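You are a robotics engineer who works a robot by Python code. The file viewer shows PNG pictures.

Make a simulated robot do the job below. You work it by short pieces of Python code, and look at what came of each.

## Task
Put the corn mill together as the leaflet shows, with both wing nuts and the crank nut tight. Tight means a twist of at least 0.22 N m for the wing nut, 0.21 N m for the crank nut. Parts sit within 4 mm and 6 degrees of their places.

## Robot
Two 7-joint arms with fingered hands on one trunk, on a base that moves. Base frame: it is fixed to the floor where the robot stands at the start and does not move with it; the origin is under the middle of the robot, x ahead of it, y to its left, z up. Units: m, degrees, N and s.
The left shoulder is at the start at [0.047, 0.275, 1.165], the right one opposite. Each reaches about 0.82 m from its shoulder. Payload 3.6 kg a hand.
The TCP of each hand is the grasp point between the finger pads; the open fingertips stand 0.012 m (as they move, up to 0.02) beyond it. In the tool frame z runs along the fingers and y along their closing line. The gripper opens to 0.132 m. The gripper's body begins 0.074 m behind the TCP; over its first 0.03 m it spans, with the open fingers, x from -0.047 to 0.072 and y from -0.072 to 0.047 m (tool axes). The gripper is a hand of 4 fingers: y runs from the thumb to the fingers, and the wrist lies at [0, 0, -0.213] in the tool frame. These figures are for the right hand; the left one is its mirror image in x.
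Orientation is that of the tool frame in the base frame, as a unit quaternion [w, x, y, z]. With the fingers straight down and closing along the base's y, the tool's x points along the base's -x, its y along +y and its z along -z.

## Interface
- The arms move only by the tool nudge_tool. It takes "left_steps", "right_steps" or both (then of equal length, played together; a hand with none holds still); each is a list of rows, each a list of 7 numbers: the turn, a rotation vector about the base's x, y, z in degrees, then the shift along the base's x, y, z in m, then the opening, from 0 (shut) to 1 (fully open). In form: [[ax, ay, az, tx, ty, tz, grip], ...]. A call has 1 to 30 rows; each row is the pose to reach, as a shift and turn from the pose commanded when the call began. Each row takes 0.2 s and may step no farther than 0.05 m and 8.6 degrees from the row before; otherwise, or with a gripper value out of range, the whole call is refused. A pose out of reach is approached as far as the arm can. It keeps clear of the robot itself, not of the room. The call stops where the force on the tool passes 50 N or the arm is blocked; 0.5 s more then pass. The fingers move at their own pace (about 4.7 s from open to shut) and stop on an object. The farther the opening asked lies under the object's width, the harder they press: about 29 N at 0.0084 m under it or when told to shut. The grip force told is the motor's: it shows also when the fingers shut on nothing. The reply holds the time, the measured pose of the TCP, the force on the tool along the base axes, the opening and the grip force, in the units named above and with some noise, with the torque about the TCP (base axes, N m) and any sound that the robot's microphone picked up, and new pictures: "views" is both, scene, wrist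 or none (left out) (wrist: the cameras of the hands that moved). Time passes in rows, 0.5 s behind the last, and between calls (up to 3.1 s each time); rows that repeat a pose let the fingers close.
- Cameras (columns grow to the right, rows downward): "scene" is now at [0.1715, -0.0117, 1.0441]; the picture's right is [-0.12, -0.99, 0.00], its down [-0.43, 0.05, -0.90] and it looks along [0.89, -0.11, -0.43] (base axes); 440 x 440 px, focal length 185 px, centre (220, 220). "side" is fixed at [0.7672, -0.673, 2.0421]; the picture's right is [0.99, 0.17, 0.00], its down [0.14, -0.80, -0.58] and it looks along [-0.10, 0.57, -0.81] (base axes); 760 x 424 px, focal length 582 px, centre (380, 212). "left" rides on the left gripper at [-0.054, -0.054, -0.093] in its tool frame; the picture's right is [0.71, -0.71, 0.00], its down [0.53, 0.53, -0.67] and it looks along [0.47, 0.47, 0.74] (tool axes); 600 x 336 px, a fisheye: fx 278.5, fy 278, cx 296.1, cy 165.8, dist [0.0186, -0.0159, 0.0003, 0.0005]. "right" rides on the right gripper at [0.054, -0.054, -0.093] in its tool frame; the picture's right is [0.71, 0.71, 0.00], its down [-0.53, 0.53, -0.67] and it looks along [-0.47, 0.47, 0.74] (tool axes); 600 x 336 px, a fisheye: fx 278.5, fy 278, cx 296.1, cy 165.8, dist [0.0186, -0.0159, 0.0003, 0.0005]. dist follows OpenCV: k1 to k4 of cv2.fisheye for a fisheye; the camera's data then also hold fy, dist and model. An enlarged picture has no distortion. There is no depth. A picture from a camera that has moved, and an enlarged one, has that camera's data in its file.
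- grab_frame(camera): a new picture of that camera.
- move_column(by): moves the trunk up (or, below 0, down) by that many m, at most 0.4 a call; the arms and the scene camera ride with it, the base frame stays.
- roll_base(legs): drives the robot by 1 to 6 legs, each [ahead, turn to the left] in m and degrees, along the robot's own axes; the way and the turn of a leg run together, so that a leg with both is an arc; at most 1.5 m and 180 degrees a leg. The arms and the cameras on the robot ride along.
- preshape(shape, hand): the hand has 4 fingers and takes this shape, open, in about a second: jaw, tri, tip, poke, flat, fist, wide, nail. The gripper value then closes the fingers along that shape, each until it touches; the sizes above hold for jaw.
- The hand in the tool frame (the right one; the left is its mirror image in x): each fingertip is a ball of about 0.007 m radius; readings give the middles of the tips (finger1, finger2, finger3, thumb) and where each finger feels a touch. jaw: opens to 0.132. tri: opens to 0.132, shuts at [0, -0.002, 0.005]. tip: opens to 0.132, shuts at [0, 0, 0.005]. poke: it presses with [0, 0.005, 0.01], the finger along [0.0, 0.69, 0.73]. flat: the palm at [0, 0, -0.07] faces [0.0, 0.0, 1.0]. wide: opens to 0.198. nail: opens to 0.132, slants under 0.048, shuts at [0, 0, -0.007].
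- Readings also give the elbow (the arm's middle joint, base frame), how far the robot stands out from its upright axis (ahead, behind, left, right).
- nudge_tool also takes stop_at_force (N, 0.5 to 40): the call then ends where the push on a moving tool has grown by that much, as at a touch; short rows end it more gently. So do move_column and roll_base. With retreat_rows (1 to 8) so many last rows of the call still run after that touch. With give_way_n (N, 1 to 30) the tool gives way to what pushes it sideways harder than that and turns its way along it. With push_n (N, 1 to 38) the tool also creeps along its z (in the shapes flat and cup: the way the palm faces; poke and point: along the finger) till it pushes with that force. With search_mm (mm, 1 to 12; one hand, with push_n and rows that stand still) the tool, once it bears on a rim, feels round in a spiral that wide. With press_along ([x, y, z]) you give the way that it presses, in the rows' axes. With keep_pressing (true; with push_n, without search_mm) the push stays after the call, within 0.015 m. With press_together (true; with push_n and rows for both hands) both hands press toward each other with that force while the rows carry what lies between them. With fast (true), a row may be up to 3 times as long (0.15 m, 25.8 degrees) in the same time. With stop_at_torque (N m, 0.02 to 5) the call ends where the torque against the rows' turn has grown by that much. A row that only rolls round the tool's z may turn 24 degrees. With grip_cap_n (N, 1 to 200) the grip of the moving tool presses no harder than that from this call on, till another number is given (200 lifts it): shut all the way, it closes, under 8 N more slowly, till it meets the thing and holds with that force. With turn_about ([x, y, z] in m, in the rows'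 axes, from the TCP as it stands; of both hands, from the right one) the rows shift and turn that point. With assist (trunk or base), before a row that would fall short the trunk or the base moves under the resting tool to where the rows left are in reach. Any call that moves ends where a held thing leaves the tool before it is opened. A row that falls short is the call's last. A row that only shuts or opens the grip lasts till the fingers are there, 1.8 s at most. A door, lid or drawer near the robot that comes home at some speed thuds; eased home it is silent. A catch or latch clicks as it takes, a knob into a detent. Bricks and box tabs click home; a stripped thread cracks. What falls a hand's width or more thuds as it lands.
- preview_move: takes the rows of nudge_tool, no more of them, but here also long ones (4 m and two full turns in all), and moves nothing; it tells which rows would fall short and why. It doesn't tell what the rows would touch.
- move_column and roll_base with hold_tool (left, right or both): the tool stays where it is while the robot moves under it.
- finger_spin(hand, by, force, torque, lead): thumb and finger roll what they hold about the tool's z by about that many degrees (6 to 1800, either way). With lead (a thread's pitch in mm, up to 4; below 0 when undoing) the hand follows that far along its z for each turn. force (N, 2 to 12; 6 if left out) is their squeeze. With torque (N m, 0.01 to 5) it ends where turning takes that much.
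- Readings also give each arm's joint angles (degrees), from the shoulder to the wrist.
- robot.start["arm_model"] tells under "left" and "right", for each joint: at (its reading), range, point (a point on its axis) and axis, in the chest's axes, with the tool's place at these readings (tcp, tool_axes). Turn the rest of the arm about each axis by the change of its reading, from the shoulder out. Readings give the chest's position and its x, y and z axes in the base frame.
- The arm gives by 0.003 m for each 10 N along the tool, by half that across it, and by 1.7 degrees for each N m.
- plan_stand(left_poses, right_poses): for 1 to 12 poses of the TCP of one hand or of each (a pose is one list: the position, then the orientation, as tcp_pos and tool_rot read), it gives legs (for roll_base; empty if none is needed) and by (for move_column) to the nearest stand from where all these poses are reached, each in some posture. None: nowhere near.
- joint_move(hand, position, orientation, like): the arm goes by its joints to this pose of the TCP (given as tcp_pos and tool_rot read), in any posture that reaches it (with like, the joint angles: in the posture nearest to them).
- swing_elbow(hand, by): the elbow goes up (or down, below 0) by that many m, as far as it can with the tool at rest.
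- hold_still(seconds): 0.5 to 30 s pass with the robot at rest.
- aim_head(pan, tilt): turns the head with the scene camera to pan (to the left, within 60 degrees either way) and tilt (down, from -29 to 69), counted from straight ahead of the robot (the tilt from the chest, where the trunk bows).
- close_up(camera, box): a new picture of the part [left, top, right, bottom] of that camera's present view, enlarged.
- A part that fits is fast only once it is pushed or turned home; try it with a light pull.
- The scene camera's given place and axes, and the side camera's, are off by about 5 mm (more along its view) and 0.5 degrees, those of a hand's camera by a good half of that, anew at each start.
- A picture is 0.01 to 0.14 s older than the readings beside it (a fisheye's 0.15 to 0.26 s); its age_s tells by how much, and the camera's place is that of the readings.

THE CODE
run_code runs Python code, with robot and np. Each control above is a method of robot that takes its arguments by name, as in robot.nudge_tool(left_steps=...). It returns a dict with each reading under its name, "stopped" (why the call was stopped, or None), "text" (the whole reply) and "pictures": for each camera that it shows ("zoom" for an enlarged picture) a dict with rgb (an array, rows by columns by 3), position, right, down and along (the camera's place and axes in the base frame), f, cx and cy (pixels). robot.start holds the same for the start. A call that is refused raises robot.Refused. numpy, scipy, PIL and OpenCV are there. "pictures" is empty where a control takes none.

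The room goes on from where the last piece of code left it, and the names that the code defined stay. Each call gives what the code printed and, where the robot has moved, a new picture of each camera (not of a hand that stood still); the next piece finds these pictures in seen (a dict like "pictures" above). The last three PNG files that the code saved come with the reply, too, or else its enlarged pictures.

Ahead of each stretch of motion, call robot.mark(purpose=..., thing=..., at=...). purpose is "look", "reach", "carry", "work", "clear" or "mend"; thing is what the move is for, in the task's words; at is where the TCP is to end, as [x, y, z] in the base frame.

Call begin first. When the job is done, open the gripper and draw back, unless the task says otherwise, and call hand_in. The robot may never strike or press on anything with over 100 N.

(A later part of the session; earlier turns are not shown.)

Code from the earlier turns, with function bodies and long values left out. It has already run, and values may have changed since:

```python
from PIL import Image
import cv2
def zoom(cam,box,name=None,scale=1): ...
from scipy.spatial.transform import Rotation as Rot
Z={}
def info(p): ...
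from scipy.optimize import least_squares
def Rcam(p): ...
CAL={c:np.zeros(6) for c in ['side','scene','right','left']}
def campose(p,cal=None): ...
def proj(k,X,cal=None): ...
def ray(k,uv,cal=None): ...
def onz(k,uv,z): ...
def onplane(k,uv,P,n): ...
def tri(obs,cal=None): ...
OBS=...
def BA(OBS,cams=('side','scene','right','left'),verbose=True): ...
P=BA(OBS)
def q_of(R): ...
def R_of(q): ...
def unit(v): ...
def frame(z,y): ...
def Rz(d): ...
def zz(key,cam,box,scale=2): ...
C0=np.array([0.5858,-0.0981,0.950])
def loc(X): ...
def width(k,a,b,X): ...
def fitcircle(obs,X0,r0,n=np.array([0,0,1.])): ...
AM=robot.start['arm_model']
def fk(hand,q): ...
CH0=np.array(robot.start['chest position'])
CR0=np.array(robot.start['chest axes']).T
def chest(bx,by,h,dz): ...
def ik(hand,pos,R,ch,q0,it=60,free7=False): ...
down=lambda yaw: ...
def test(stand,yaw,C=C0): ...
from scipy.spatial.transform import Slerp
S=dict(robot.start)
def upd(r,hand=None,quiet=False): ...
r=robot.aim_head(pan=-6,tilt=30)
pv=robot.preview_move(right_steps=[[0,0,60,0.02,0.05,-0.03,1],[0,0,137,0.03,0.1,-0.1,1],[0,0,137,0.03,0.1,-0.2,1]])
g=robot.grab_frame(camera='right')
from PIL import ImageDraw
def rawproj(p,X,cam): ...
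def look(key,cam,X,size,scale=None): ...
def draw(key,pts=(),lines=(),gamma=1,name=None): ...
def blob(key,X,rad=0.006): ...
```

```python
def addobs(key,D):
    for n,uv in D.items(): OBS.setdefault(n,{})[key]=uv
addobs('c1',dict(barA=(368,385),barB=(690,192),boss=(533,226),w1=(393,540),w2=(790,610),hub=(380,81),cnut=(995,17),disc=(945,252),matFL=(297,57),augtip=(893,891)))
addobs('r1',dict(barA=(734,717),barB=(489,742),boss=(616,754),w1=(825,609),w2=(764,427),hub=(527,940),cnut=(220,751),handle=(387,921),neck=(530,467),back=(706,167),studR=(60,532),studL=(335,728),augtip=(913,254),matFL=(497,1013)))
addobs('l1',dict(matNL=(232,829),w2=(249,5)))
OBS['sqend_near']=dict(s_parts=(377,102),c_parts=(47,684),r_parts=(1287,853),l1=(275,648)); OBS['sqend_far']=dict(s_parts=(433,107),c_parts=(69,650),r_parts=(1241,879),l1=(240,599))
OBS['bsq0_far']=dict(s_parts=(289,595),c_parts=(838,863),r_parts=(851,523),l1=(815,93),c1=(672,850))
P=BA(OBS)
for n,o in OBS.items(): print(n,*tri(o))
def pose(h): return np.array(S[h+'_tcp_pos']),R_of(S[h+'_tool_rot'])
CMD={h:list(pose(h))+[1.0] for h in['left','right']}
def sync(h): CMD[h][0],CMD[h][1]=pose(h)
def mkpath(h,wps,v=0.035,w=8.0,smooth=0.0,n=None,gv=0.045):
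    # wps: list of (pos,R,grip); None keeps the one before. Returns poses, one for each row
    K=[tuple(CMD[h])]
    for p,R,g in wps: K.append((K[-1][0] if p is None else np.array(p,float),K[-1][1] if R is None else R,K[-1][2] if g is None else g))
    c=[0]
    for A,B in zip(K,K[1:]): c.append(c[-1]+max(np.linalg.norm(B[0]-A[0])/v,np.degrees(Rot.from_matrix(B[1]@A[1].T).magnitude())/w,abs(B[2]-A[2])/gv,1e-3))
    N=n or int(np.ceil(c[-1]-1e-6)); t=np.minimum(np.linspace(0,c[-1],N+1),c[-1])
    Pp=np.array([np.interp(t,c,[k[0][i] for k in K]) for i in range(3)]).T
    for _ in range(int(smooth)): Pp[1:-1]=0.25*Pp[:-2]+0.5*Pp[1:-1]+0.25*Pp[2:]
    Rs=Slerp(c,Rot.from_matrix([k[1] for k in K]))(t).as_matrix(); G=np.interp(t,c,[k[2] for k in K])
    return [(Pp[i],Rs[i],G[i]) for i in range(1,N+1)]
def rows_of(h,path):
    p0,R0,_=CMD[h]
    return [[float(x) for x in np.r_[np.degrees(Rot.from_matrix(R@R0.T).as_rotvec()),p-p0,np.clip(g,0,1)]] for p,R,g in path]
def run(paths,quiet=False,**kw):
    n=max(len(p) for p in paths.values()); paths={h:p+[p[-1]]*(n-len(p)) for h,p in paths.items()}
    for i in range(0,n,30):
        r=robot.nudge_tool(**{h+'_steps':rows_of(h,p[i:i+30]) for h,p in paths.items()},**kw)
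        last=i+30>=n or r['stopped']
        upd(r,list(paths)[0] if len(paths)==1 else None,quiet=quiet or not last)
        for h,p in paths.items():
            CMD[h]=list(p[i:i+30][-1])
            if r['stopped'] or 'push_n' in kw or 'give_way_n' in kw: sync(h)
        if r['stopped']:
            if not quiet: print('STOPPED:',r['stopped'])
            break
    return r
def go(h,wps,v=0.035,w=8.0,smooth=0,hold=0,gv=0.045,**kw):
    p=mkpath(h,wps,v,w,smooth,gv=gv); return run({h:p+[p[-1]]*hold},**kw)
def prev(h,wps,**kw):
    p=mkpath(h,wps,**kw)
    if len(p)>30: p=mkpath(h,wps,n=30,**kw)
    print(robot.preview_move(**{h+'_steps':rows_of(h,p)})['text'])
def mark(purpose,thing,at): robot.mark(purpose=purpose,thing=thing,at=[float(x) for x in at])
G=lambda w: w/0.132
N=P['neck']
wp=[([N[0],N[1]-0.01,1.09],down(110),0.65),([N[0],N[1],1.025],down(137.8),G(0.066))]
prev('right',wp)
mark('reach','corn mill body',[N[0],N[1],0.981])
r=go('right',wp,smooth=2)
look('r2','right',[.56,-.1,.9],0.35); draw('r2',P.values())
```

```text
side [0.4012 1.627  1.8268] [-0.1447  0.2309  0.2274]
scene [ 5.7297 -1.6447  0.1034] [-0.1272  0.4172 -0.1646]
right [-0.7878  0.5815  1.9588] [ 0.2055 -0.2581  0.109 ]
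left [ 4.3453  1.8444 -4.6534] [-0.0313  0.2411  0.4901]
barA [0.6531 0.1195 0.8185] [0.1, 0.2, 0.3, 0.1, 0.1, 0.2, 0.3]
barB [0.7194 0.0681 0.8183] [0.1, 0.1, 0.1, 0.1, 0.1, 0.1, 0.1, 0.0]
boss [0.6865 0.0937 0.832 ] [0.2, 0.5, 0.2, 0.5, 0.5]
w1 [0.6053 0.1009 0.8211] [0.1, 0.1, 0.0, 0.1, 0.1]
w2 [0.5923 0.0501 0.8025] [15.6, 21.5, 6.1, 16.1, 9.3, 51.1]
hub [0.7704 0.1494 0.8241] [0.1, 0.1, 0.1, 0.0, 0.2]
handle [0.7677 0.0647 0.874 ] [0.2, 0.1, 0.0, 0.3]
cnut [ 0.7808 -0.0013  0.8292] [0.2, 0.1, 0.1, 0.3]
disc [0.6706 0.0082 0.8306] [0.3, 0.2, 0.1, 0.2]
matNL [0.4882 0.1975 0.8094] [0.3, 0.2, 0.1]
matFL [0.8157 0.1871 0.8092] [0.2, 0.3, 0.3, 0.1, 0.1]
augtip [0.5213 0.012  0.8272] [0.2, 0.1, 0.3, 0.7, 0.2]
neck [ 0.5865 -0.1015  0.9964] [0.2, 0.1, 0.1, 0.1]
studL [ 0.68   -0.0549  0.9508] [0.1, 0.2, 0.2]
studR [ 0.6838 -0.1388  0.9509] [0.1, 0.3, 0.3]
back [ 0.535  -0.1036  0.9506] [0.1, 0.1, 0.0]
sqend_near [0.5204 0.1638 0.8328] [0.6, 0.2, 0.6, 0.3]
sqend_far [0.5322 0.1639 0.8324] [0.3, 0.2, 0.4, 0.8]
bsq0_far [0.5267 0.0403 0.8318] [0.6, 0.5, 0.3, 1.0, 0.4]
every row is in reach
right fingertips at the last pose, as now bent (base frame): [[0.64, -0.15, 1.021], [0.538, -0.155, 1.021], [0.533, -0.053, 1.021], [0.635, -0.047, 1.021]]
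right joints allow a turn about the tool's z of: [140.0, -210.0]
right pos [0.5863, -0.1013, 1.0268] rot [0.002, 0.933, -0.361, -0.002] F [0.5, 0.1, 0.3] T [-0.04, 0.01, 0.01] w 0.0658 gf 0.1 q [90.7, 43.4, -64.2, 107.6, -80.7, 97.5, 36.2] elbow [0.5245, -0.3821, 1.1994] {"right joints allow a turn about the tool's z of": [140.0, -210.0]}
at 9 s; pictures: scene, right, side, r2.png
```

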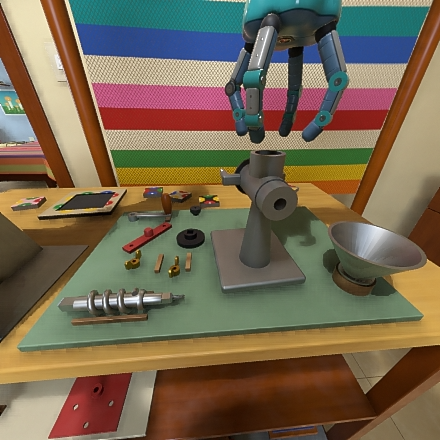

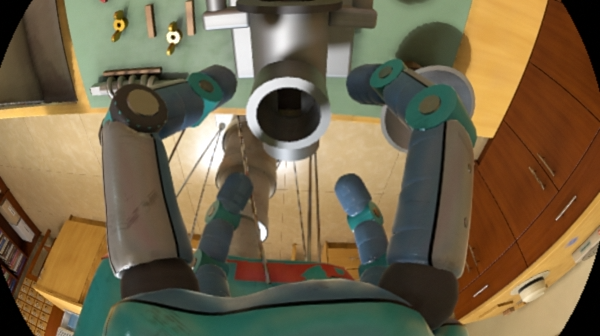

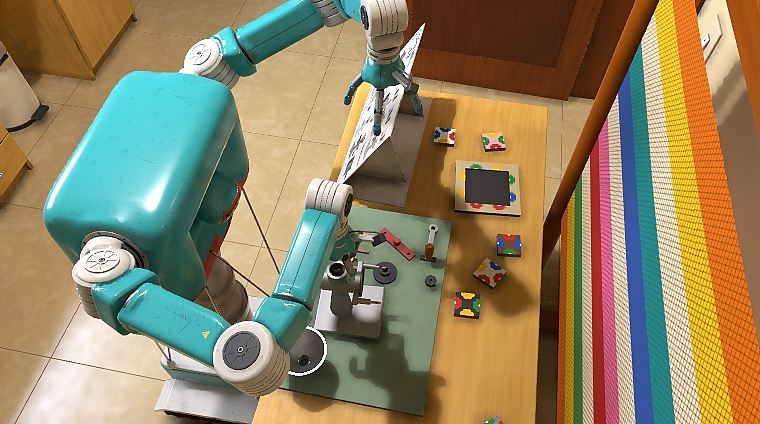

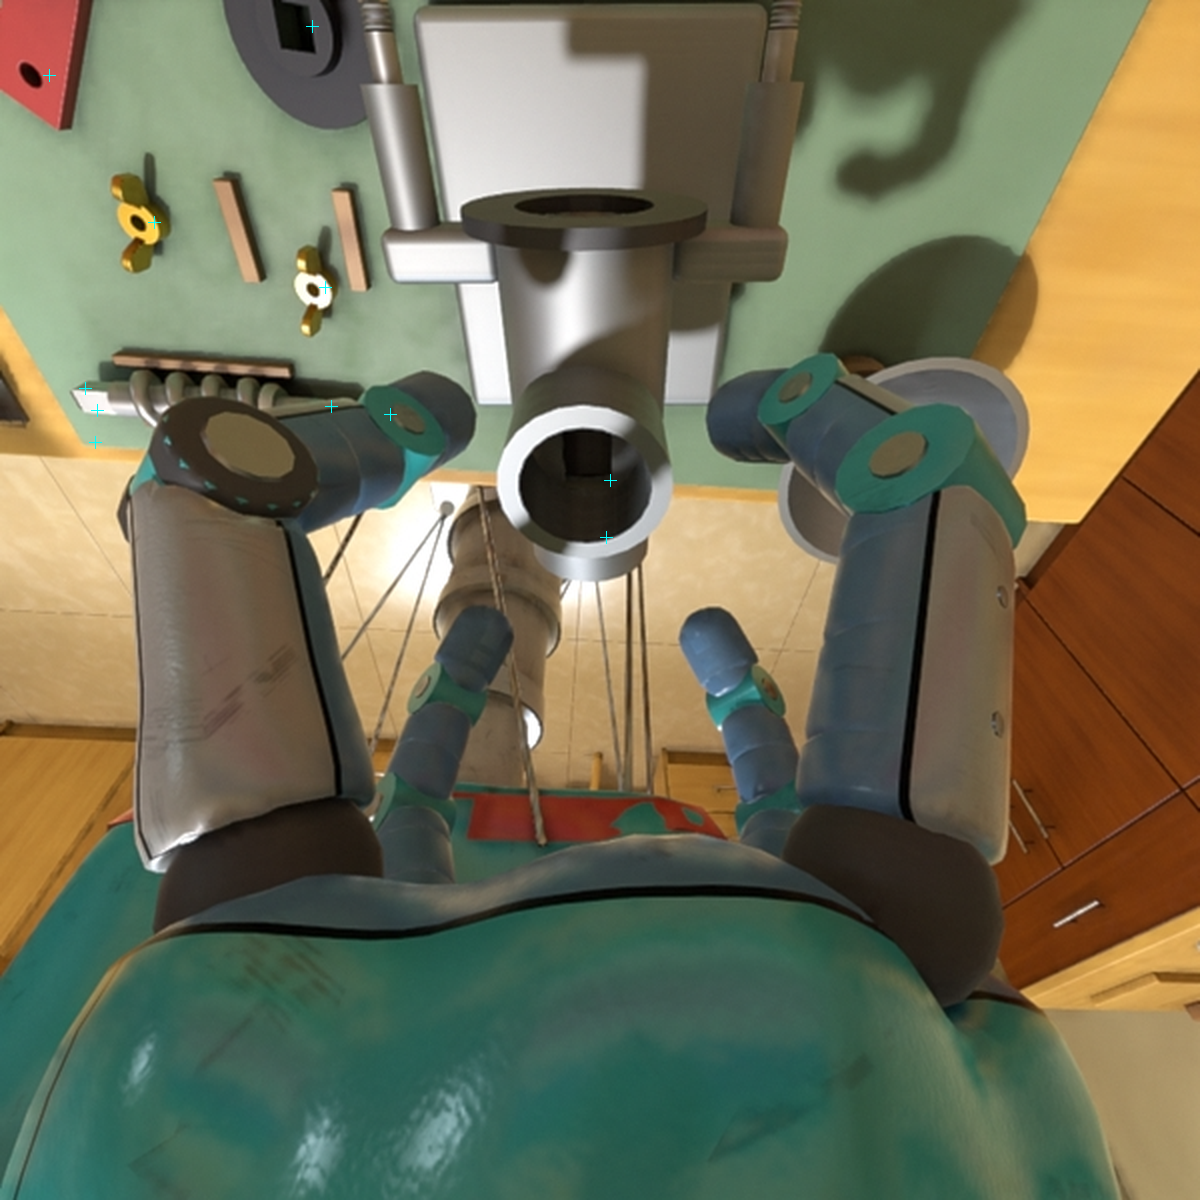

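```python
OBS['w1']['l1']=OBS['w2'].pop('l1')
addobs('r2',dict(barA=(31,74),w1=(138,223),w2=(313,289),disc=(295,24),neck=(585,484)))
P=BA(OBS)
for n,o in OBS.items(): print(n,*tri(o))
print(S['right_fingertips'])
```

```text
side [-1.5788  1.1097  4.6336] [-0.1107  0.2832  0.1818]
scene [2.9281 1.6406 0.6207] [-0.0141  0.3584 -0.2111]
right [ 2.2066 -1.1291  4.8708] [ 0.0918 -0.2542  0.1336]
left [4.7136 0.9501 0.404 ] [-0.16    0.1587  0.2747]
barA [0.652  0.1226 0.8163] [0.1, 0.2, 0.2, 0.0, 0.2, 0.2, 0.3, 0.1]
barB [0.7183 0.0713 0.8161] [0.1, 0.1, 0.0, 0.1, 0.0, 0.1, 0.2, 0.1]
boss [0.6853 0.0968 0.8297] [0.2, 0.5, 0.2, 0.5, 0.6]
w1 [0.6041 0.1041 0.8188] [0.1, 0.3, 0.2, 0.2, 0.3, 0.7, 0.3]
w2 [0.5802 0.0346 0.8188] [0.2, 0.4, 0.1, 0.3, 0.0, 0.2]
hub [0.7693 0.1526 0.822 ] [0.1, 0.1, 0.1, 0.0, 0.3]
handle [0.7665 0.0678 0.8717] [0.2, 0.2, 0.0, 0.4]
cnut [0.7797 0.0018 0.8271] [0.3, 0.2, 0.3, 0.3]
disc [0.6697 0.0112 0.8282] [0.3, 0.2, 0.3, 0.4, 0.4]
matNL [0.4871 0.2005 0.8072] [0.2, 0.2, 0.1]
matFL [0.8147 0.1904 0.8071] [0.2, 0.3, 0.3, 0.2, 0.2]
augtip [0.5202 0.015  0.8249] [0.1, 0.2, 0.4, 0.6, 0.3]
neck [ 0.585  -0.0986  0.9939] [0.2, 0.0, 0.2, 0.2, 0.3]
studL [ 0.6787 -0.0519  0.9482] [0.1, 0.3, 0.2]
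studR [ 0.6825 -0.1358  0.9482] [0.1, 0.3, 0.3]
back [ 0.5337 -0.1006  0.9481] [0.1, 0.2, 0.1]
sqend_near [0.5192 0.1669 0.8304] [0.6, 0.5, 0.7, 0.4]
sqend_far [0.531 0.167 0.83 ] [0.3, 0.2, 0.4, 0.8]
bsq0_far [0.5258 0.0435 0.8292] [0.3, 0.4, 0.4, 0.5, 0.4]
[[0.0394, 0.0001, 0.0062], [-0.0006, 0.0389, 0.005], [-0.0389, 0.0002, 0.006], [0.0002, -0.0397, 0.0054]]
at 9 s; pictures: none, as the robot has not moved
```

```python
def tips(h):
    p,R=pose(h); return np.array([p+R@np.array(t) for t in S[h+'_fingertips']])
def circ(c,n,r,m=40):
    n=unit(n); a=unit(np.cross(n,[0.3,0.5,0.81])); b=np.cross(n,a); t=np.linspace(0,2*np.pi,m+1)[:,None]
    return np.array(c)+r*(np.cos(t)*a+np.sin(t)*b)
def balls(key,T,r=0.007): return [circ(t,t-Z[key]['position'],r) for t in T]
T=tips('right')
look('c3','scene',[.585,-.1,1.02],0.11); draw('c3',[P['neck']],balls('c3',T)+[circ(P['neck'],[0,0,1],.0215)])
look('r3','right',pose('right')[0],0.11); draw('r3',[P['neck']],balls('r3',T)+[circ(P['neck'],[0,0,1],.0215)])
```

```text
at 9 s; pictures: c3.png, r3.png
```

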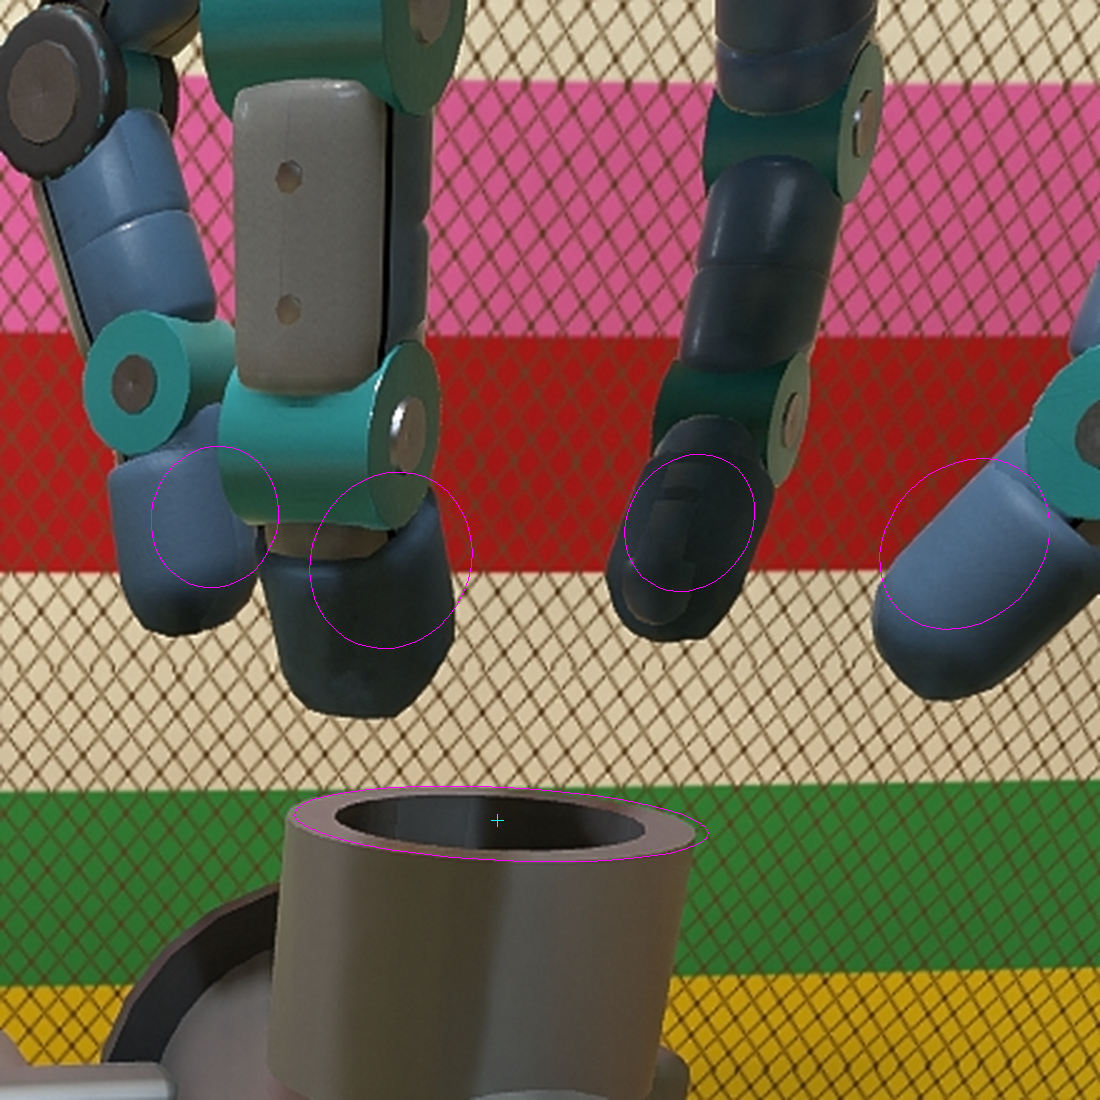

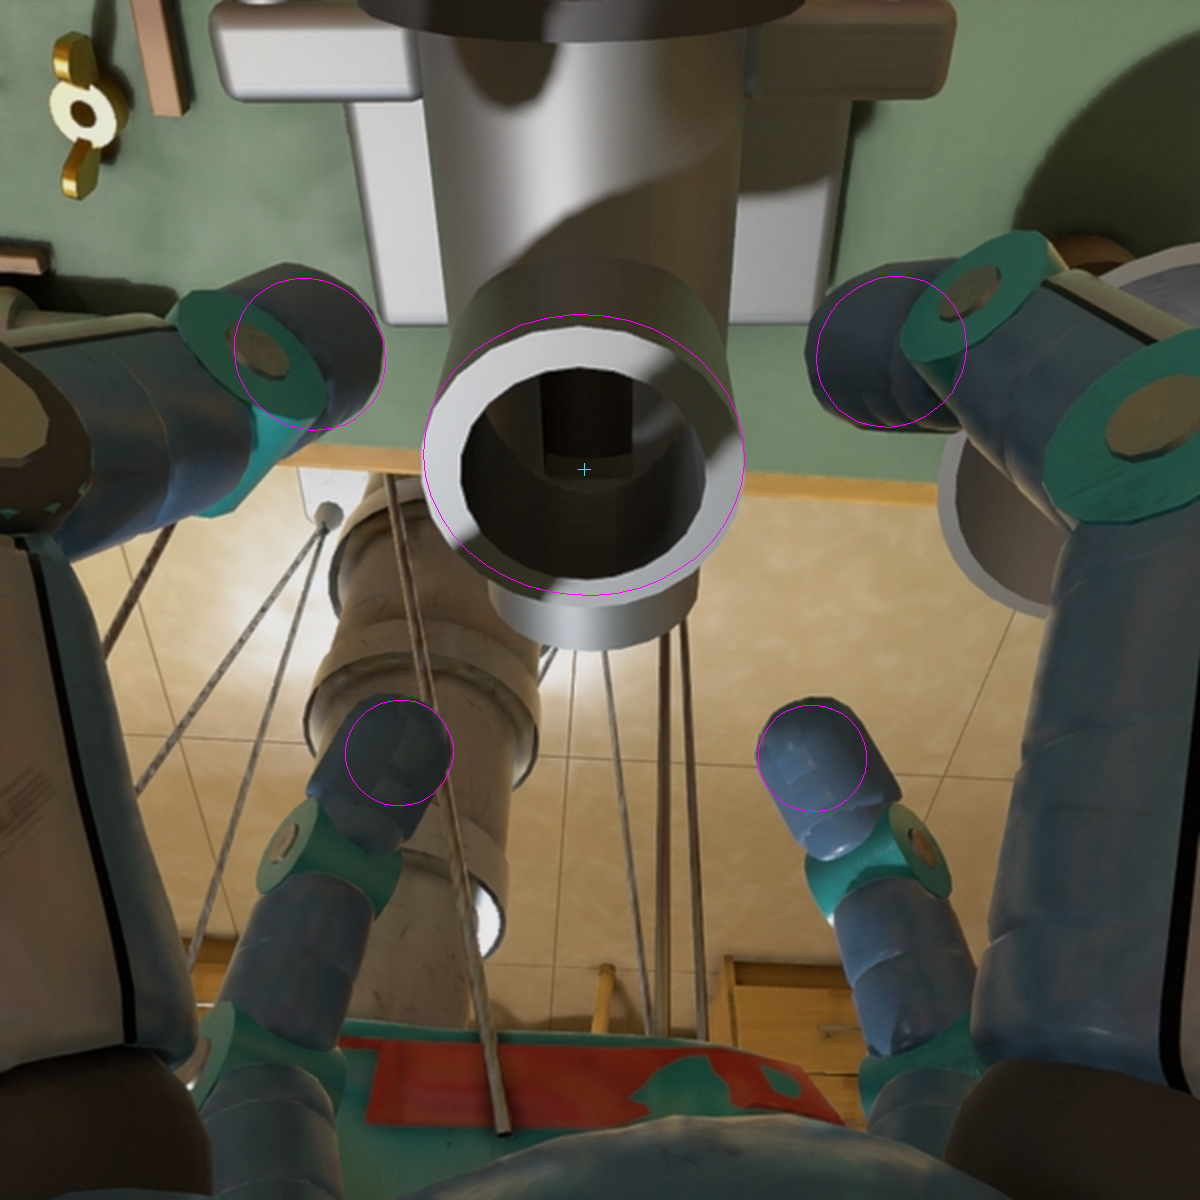

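```python
for k in['r2','r3','c1','c3']: print(k,Z[k]['position'],Z[k]['along'])
print(S['chest position'],S['chest axes'],S['robot x, y, heading'],S['trunk travel left (down, up)'])
p0=robot.start['pictures']['right']; R0=R_of(robot.start['right_tool_rot']); print(R0.T@(p0['position']-robot.start['right_tcp_pos']),R0.T@Rcam(p0))
for i in range(3):
    p=robot.grab_frame(camera='right')['pictures']['right']; c=robot.grab_frame(camera='scene')['pictures']['scene']; print(p['position'],p['along'],c['position'],c['along'])
p,R=pose('right'); print(R.T@(Z['r2']['position']-p),R.T@(Z['r3']['position']-p))
```

```text
r2 [ 0.661  -0.0965  1.1196] [-0.6698 -0.034  -0.7417]
r3 [ 0.661  -0.0965  1.1196] [-0.6698 -0.034  -0.7417]
c1 [ 0.3565 -0.0099  1.0369] [ 0.8602 -0.0915 -0.5017]
c3 [ 0.3565 -0.0099  1.0374] [ 0.8602 -0.0917 -0.5017]
[0.1951, -0.0005, 1.14] [[0.9995, -0.0001, -0.0323], [0.0001, 1.0, 0.0], [0.0323, 0.0, 0.9995]] [0.1869, 0.0015, -0.1] [-0.417, 0.259]
[ 0.0556 -0.0531 -0.0924] [[ 0.7068 -0.5256 -0.4735]
 [ 0.7074  0.5251  0.4731]
 [-0.0001 -0.6693  0.743 ]]
[ 0.661  -0.0965  1.1196] [-0.6698 -0.034  -0.7417] [ 0.3565 -0.0099  1.0374] [ 0.8602 -0.0917 -0.5017]
[ 0.661  -0.0965  1.1196] [-0.6698 -0.034  -0.7417] [ 0.3565 -0.0099  1.0374] [ 0.8602 -0.0917 -0.5017]
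[ 0.661  -0.0965  1.1196] [-0.6698 -0.034  -0.7417] [ 0.3565 -0.0099  1.0374] [ 0.8602 -0.0917 -0.5017]
[ 0.0518 -0.0533 -0.0932] [ 0.0518 -0.0533 -0.0932]
at 9 s; pictures: none, as the robot has not moved
```

```python
OBS['neck'].pop('r2'); OBS['neck']['r3']=(583,480); OBS['neck']['c3']=(489,821)
addobs('r3',dict(w2=(83,115)))
OBS['boss'].pop('r1')
KN=[]  # (key, world point by readings, uv, hand, group)
def addtips(key,T,uvs,h,grp):
    pr=proj(key,T)
    for uv in uvs:
        i=np.argmin(np.linalg.norm(pr-uv,axis=1)); KN.append((key,T[i].copy(),np.array(uv),h,grp,pose(h)[1][:,2]))
addtips('c3',T,[(186,565),(364,630),(675,572),(957,613)],'right','g2')
addtips('r3',T,[(302,346),(886,347),(396,750),(815,755)],'right','g2')
for k,g in dict(r_body='g0',r_parts='g0',r_all='g0',r_hop='g0',r1='g1',r2='g2',r3='g2',c_body='h0',c_parts='h0',c_parts2='h0',c1='h1',c3='h1').items(): Z[k]['grp']=g
GRP={}
BIAS={'right':np.zeros(3),'left':np.zeros(3)}
def campose(p,cal=None):
    cal=CAL if cal is None else cal
    c=cal[p['cam']]
    if '_R' not in p: p['_R']=Rcam(p)
    R=p['_R']; o=np.array(p['position'])+R@c[:3]; R=R@Rot.from_rotvec(c[3:]).as_matrix()
    g=cal.get(p.get('grp'))
    if g is not None: o=o+g[:3]; R=Rot.from_rotvec(g[3:]).as_matrix()@R
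    return o,R
def BA(OBS,sg=0.0007,sr=0.1,verbose=True):
    names=[n for n in OBS if len(OBS[n])>1]; X0=np.array([tri(OBS[n])[0] for n in names])
    keys=sorted({k for n in names for k in OBS[n]}|{k[0] for k in KN})
    grps=sorted({Z[k]['grp'] for k in keys if 'grp' in Z[k]}); cams=['side','scene','right','left']+grps
    sig={'side':[.004,.004,.007]+[np.radians(.4)]*3,'scene':[.004,.004,.007]+[np.radians(.4)]*3,'right':[.002,.002,.003]+[np.radians(.25)]*3,'left':[.002,.002,.003]+[np.radians(.25)]*3}
    for g in grps: sig[g]=[sg]*3+[np.radians(sr)]*3; CAL.setdefault(g,np.zeros(6))
    byk={k:([i for i,n in enumerate(names) if k in OBS[n]],np.array([OBS[n][k] for n in names if k in OBS[n]])) for k in keys}
    nc=6*len(cams)
    def f(x):
        cal={c:x[6*i:6*i+6] for i,c in enumerate(cams)}; b={'right':x[nc:nc+3],'left':x[nc+3:nc+6]}; X=x[nc+7:].reshape(-1,3)
        r=[cal[c]/sig[c] for c in cams]+[x[nc:nc+6]/0.002,[x[nc+6]/0.001]]
        for k,(I,uv) in byk.items():
            if not I: continue
            p=Z[k]; d=(X[I]-p['position'])@p['along']
            r.append(((proj(k,X[I],cal)-uv)/p['scale']/p['f']*d[:,None]/0.0003).ravel())
        for k,Xk,uv,h,g,zt in KN:
            p=Z[k]; d=(Xk-p['position'])@p['along']
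            r.append((proj(k,Xk+b[h]+cal[g][:3]+zt*x[nc+6],cal)-uv)/p['scale']/p['f']*d/0.0007)
        return np.concatenate(r)
    s=least_squares(f,np.r_[np.concatenate([CAL[c] for c in cams]),BIAS['right'],BIAS['left'],0,X0.ravel()],x_scale=0.001,loss='soft_l1')
    for i,c in enumerate(cams): CAL[c]=s.x[6*i:6*i+6]
    BIAS['right']=s.x[nc:nc+3]; BIAS['left']=s.x[nc+3:nc+6]
    if verbose:
        for c in cams: print(c,np.round(CAL[c][:3]*1000,1),np.round(np.degrees(CAL[c][3:]),2))
        print('bias',s.x[nc:nc+7]*1000,'cost',s.cost,'tip res',np.round(s.fun[-2*len(KN):]*.7,1))
    return {n:P for n,P in zip(names,s.x[nc+7:].reshape(-1,3))}
P=BA(OBS,sg=0.002); 
P=BA(OBS)
for n,o in OBS.items(): print(n,*tri(o))
```

```text
side [ 0.4 -2.9  5.8] [-0.26  0.2   0.06]
scene [ 4.1 -0.7  0.5] [-0.16  0.21 -0.28]
right [1.8 0.3 4.3] [ 0.24 -0.27 -0.12]
left [5.9 0.6 0.2] [-0.15  0.13  0.2 ]
g0 [0.7 0.6 0.5] [-0.02 -0.01  0.  ]
g1 [0.4 0.5 0.9] [0.05 0.01 0.  ]
g2 [ 0.3 -0.4 -3.4] [ 0.05 -0.04 -0.01]
h0 [ 0.6 -0.3 -0. ] [ 0.    0.01 -0.01]
h1 [-0.3 -0.2  0.3] [-0.02  0.    0.01]
bias [-0.272   1.0257  0.1866  0.      0.      0.     -0.0467] cost 40.21637056003956 tip res [ 1.7  0.3  0.6 -0.4 -0.1 -0.  -1.5 -0.6  0.7  0.2 -0.2  0.1  0.1 -0.5
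 -1.1 -0.2]
side [-0.8 -2.2  6.6] [-0.21  0.21 -0.02]
scene [ 4.9 -0.8 -0.3] [-0.12  0.13 -0.27]
right [2.  0.3 4.3] [ 0.16 -0.21 -0.15]
left [6.6 0.9 0.2] [-0.2   0.16  0.17]
g0 [0.3 0.  0.2] [-0.03 -0.02  0.  ]
g1 [-0.1  0.1  0.5] [0.06 0.   0.  ]
g2 [ 0.  -0.1 -2.4] [ 0.04 -0.06 -0.  ]
h0 [ 0.3 -0.  -0. ] [ 0.01 -0.   -0.02]
h1 [-0.2  0.1  0.1] [-0.02  0.01  0.02]
bias [-0.6892  0.7072 -0.2479  0.     -0.     -0.      0.0621] cost 43.622502218123834 tip res [ 1.7  0.3  0.4 -0.5 -0.1 -0.1 -1.5 -0.7  0.9  0.3 -0.3  0.2  0.2 -0.7
 -1.3 -0.4]
barA [0.6512 0.1221 0.8184] [0.1, 0.2, 0.3, 0.1, 0.0, 0.2, 0.2, 0.1]
barB [0.7175 0.0712 0.8183] [0.1, 0.1, 0.1, 0.1, 0.1, 0.1, 0.1, 0.1]
boss [0.6846 0.0967 0.8319] [0.1, 0.4, 0.1, 0.5]
w1 [0.6034 0.1034 0.8209] [0.1, 0.2, 0.2, 0.0, 0.2, 0.6, 0.0]
w2 [0.5799 0.034  0.8209] [0.1, 0.3, 0.1, 0.1, 0.1, 0.2, 0.3]
hub [0.7681 0.1525 0.824 ] [0.1, 0.1, 0.0, 0.0, 0.1]
handle [0.7655 0.068  0.8739] [0.2, 0.1, 0.0, 0.3]
cnut [0.779  0.0022 0.8292] [0.2, 0.1, 0.1, 0.3]
disc [0.6691 0.011  0.8305] [0.2, 0.2, 0.2, 0.2, 0.2]
matNL [0.4864 0.1993 0.8086] [0.4, 0.3, 0.1]
matFL [0.8132 0.1905 0.8091] [0.2, 0.4, 0.2, 0.1, 0.2]
augtip [0.52   0.0142 0.8272] [0.2, 0.1, 0.3, 0.8, 0.3]
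neck [ 0.5851 -0.0985  0.996 ] [0.1, 0.1, 0.1, 0.2, 0.2, 0.1]
studL [ 0.6783 -0.0517  0.9505] [0.0, 0.1, 0.1]
studR [ 0.6824 -0.1353  0.9508] [0.1, 0.1, 0.2]
back [ 0.5338 -0.1009  0.9504] [0.1, 0.2, 0.1]
sqend_near [0.5186 0.1657 0.8324] [0.6, 0.1, 0.4, 0.4]
sqend_far [0.5304 0.1658 0.832 ] [0.4, 0.3, 0.4, 0.9]
bsq0_far [0.5255 0.0427 0.8314] [0.3, 0.2, 0.3, 0.3, 0.2]
at 9 s; pictures: none, as the robot has not moved
```

```python
N=P['neck']
mark('reach','corn mill body',[N[0],N[1],0.985])
r=go('right',[([N[0]+.0005,N[1]-.0005,1.01],None,G(.06)),([N[0]+.0005,N[1]-.0005,0.985],None,G(.056))],v=0.012,quiet=True)
print(r['right_ft_force'])
CMD['right'][2]=0
r=run({'right':[tuple(CMD['right'])]*2})
print(S['right_fingertips'])
T=tips('right')
look('c4','scene',[.585,-.1,.98],0.12); draw('c4',[P['neck']],balls('c4',T))
```

```text
[0.2, 0.4, -0.6]
right joints allow a turn about the tool's z of: [130.0, -200.0]
right pos [0.5835, -0.0992, 0.9862] rot [0.002, 0.933, -0.36, -0.001] F [-4.0, 0.5, -0.2] T [-0.06, -0.09, -0.02] w 0.0393 gf 28.5 q [86.9, 42.3, -67.0, 109.3, -85.3, 94.3, 37.0] elbow [0.529, -0.3815, 1.1794] {'right_mean force': [-1.38, -0.11, 0.28], 'right_touch': [[0.0227, -0.0013, 0.0048], [0.0012, 0.0185, 0.0039], [-0.019, -0.0012, 0.0041], [0.0017, -0.0222, 0.0053]], "right joints allow a turn about the tool's z of": [130.0, -200.0]}
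[[0.0256, -0.0004, 0.0056], [0.0003, 0.0212, 0.0045], [-0.022, -0.0003, 0.0047], [0.0003, -0.0254, 0.0053]]
at 12 s; pictures: scene, right, side, c4.png
```

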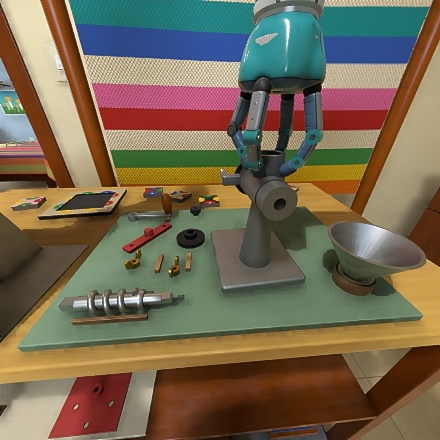

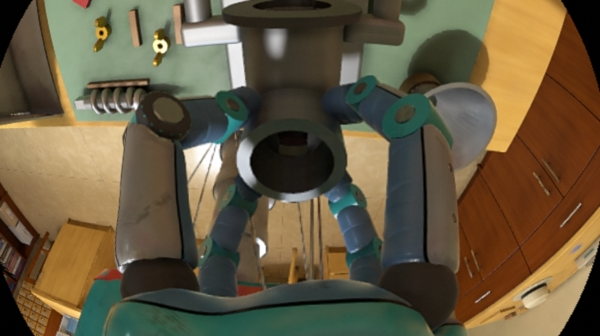

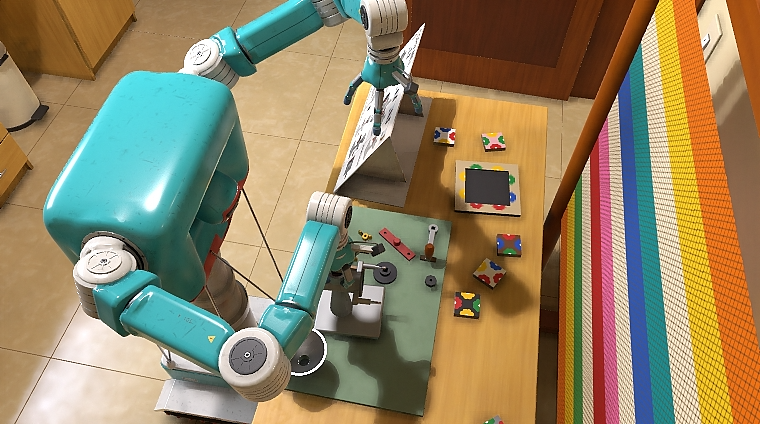

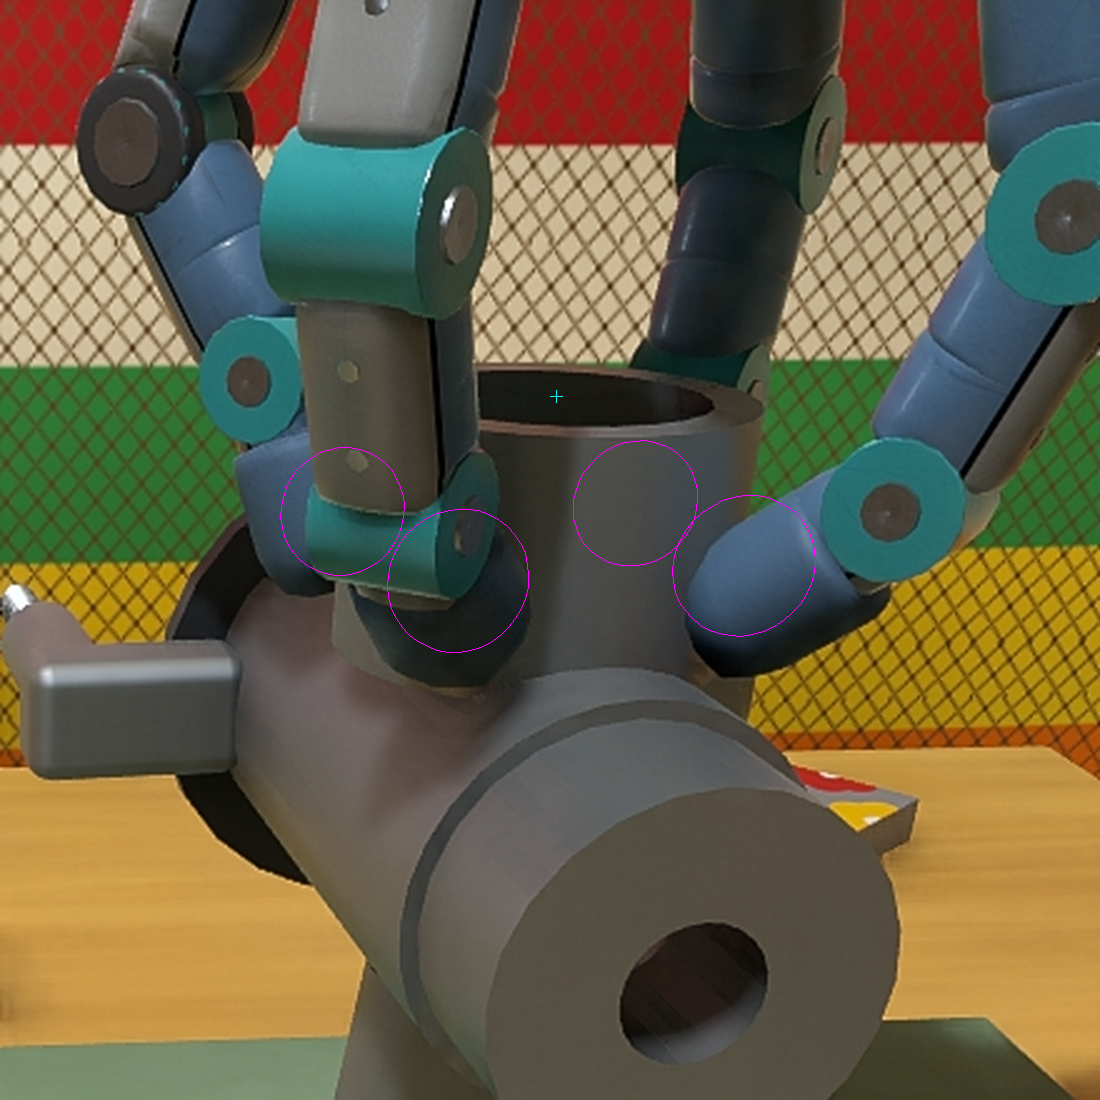

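```python
p=CMD['right'][0]
mark('carry','corn mill body',[0.60,-0.10,0.985])
r=go('right',[(p+[0,0,0.008],None,None)],v=0.002,hold=2,stop_at_force=24)
print(S['right_fingertips'])
look('c5','scene',[.585,-.1,.86],0.22); draw('c5',[P['neck'],P['back']])
```

```text
right joints allow a turn about the tool's z of: [130.0, -200.0]
right pos [0.5847, -0.0986, 0.9866] rot [0.004, 0.933, -0.36, -0.003] F [-3.2, 0.2, -14.6] T [0.0, -0.07, 0.0] w 0.039 gf 29.3 q [87.1, 42.2, -66.9, 109.2, -85.0, 94.5, 37.1] elbow [0.5297, -0.3799, 1.1781] {'right_mean force': [-3.23, 0.82, -15.01], 'right_touch': [[0.0232, -0.0008, 0.0051], [0.0002, 0.0195, 0.0043], [-0.0194, -0.0011, 0.0041], [0.0015, -0.0227, 0.0051]], "right joints allow a turn about the tool's z of": [130.0, -200.0]}
[[0.0256, -0.0004, 0.0056], [-0.0004, 0.0214, 0.0049], [-0.0224, -0.0002, 0.0037], [0.0003, -0.0254, 0.0053]]
at 14 s; pictures: scene, side, c5.png
```

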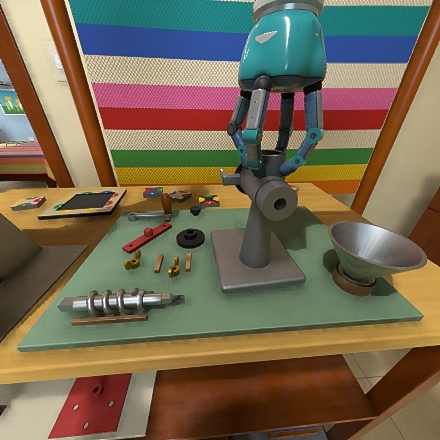

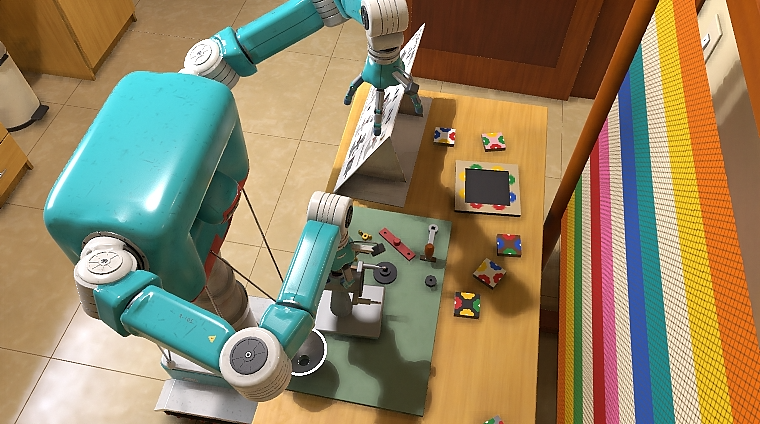

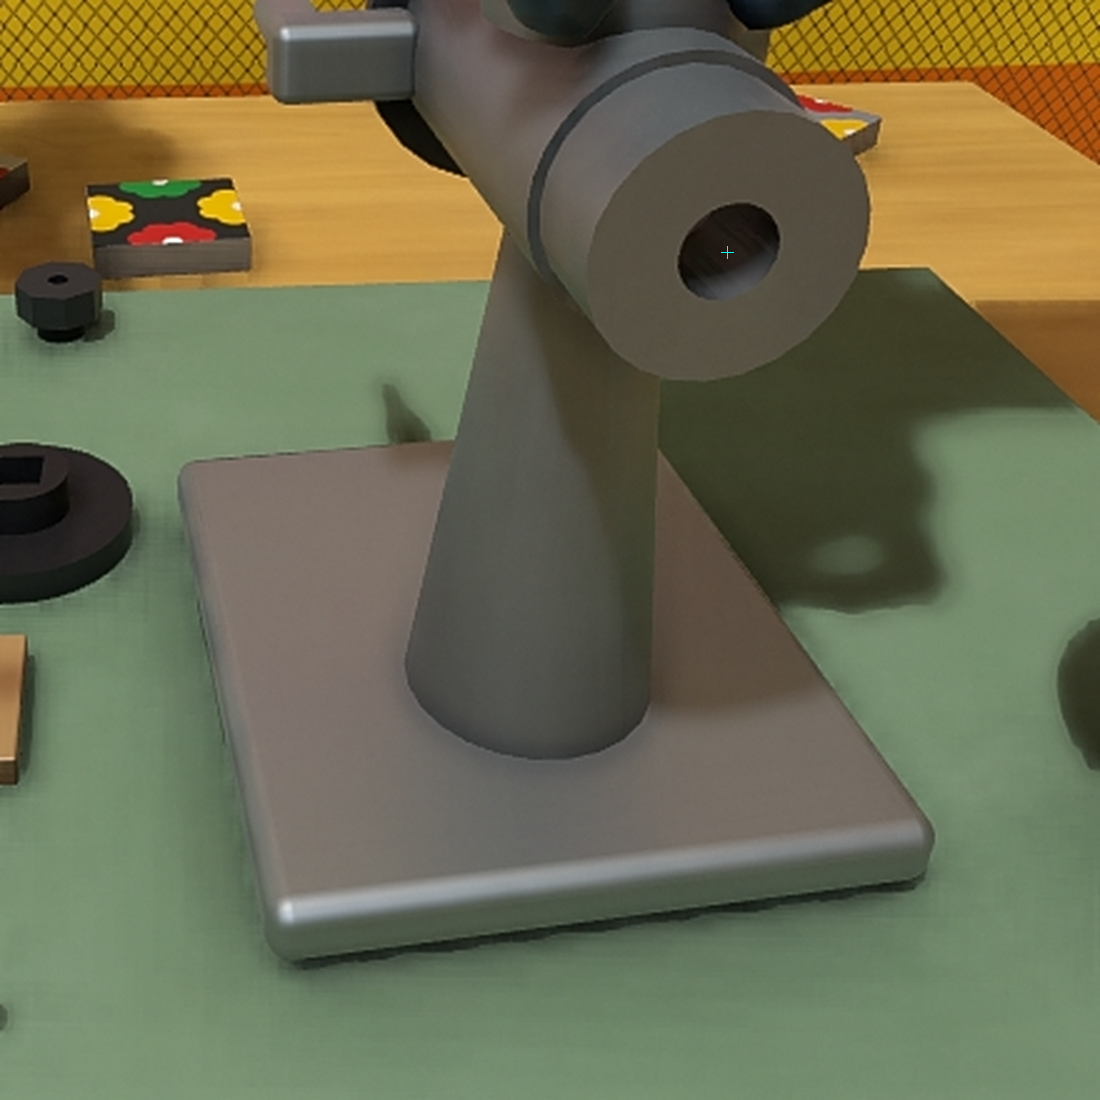

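```python
p=CMD['right'][0]
r=go('right',[(p+[0,0,0.008],None,None)],v=0.002,hold=2,stop_at_force=17)
print(S['right_fingertips'])
look('c6','scene',[.585,-.1,.86],0.22); draw('c6',[P['neck'],P['back']])
```

```text
right joints allow a turn about the tool's z of: [140.0, -200.0]
right pos [0.5866, -0.1003, 0.9913] rot [0.005, 0.933, -0.361, -0.004] F [-0.3, 0.7, -31.3] T [0.01, 0.08, 0.0] w 0.0379 gf 29.1 q [87.6, 42.4, -66.5, 108.7, -84.2, 95.0, 36.7] elbow [0.5298, -0.3829, 1.1813] {'right_mean force': [-1.6, 0.46, -30.65], 'right_touch': [[0.0239, -0.0005, 0.0052], [0.0014, 0.0166, 0.0042], [-0.017, -0.001, 0.004], [0.0017, -0.0237, 0.005]], "right joints allow a turn about the tool's z of": [140.0, -200.0]}
[[0.0266, 0.0001, 0.0057], [0.0001, 0.0204, 0.0047], [-0.0196, -0.0004, 0.0037], [-0.0001, -0.027, 0.0051]]
at 15 s; pictures: scene, right, side, c6.png
```

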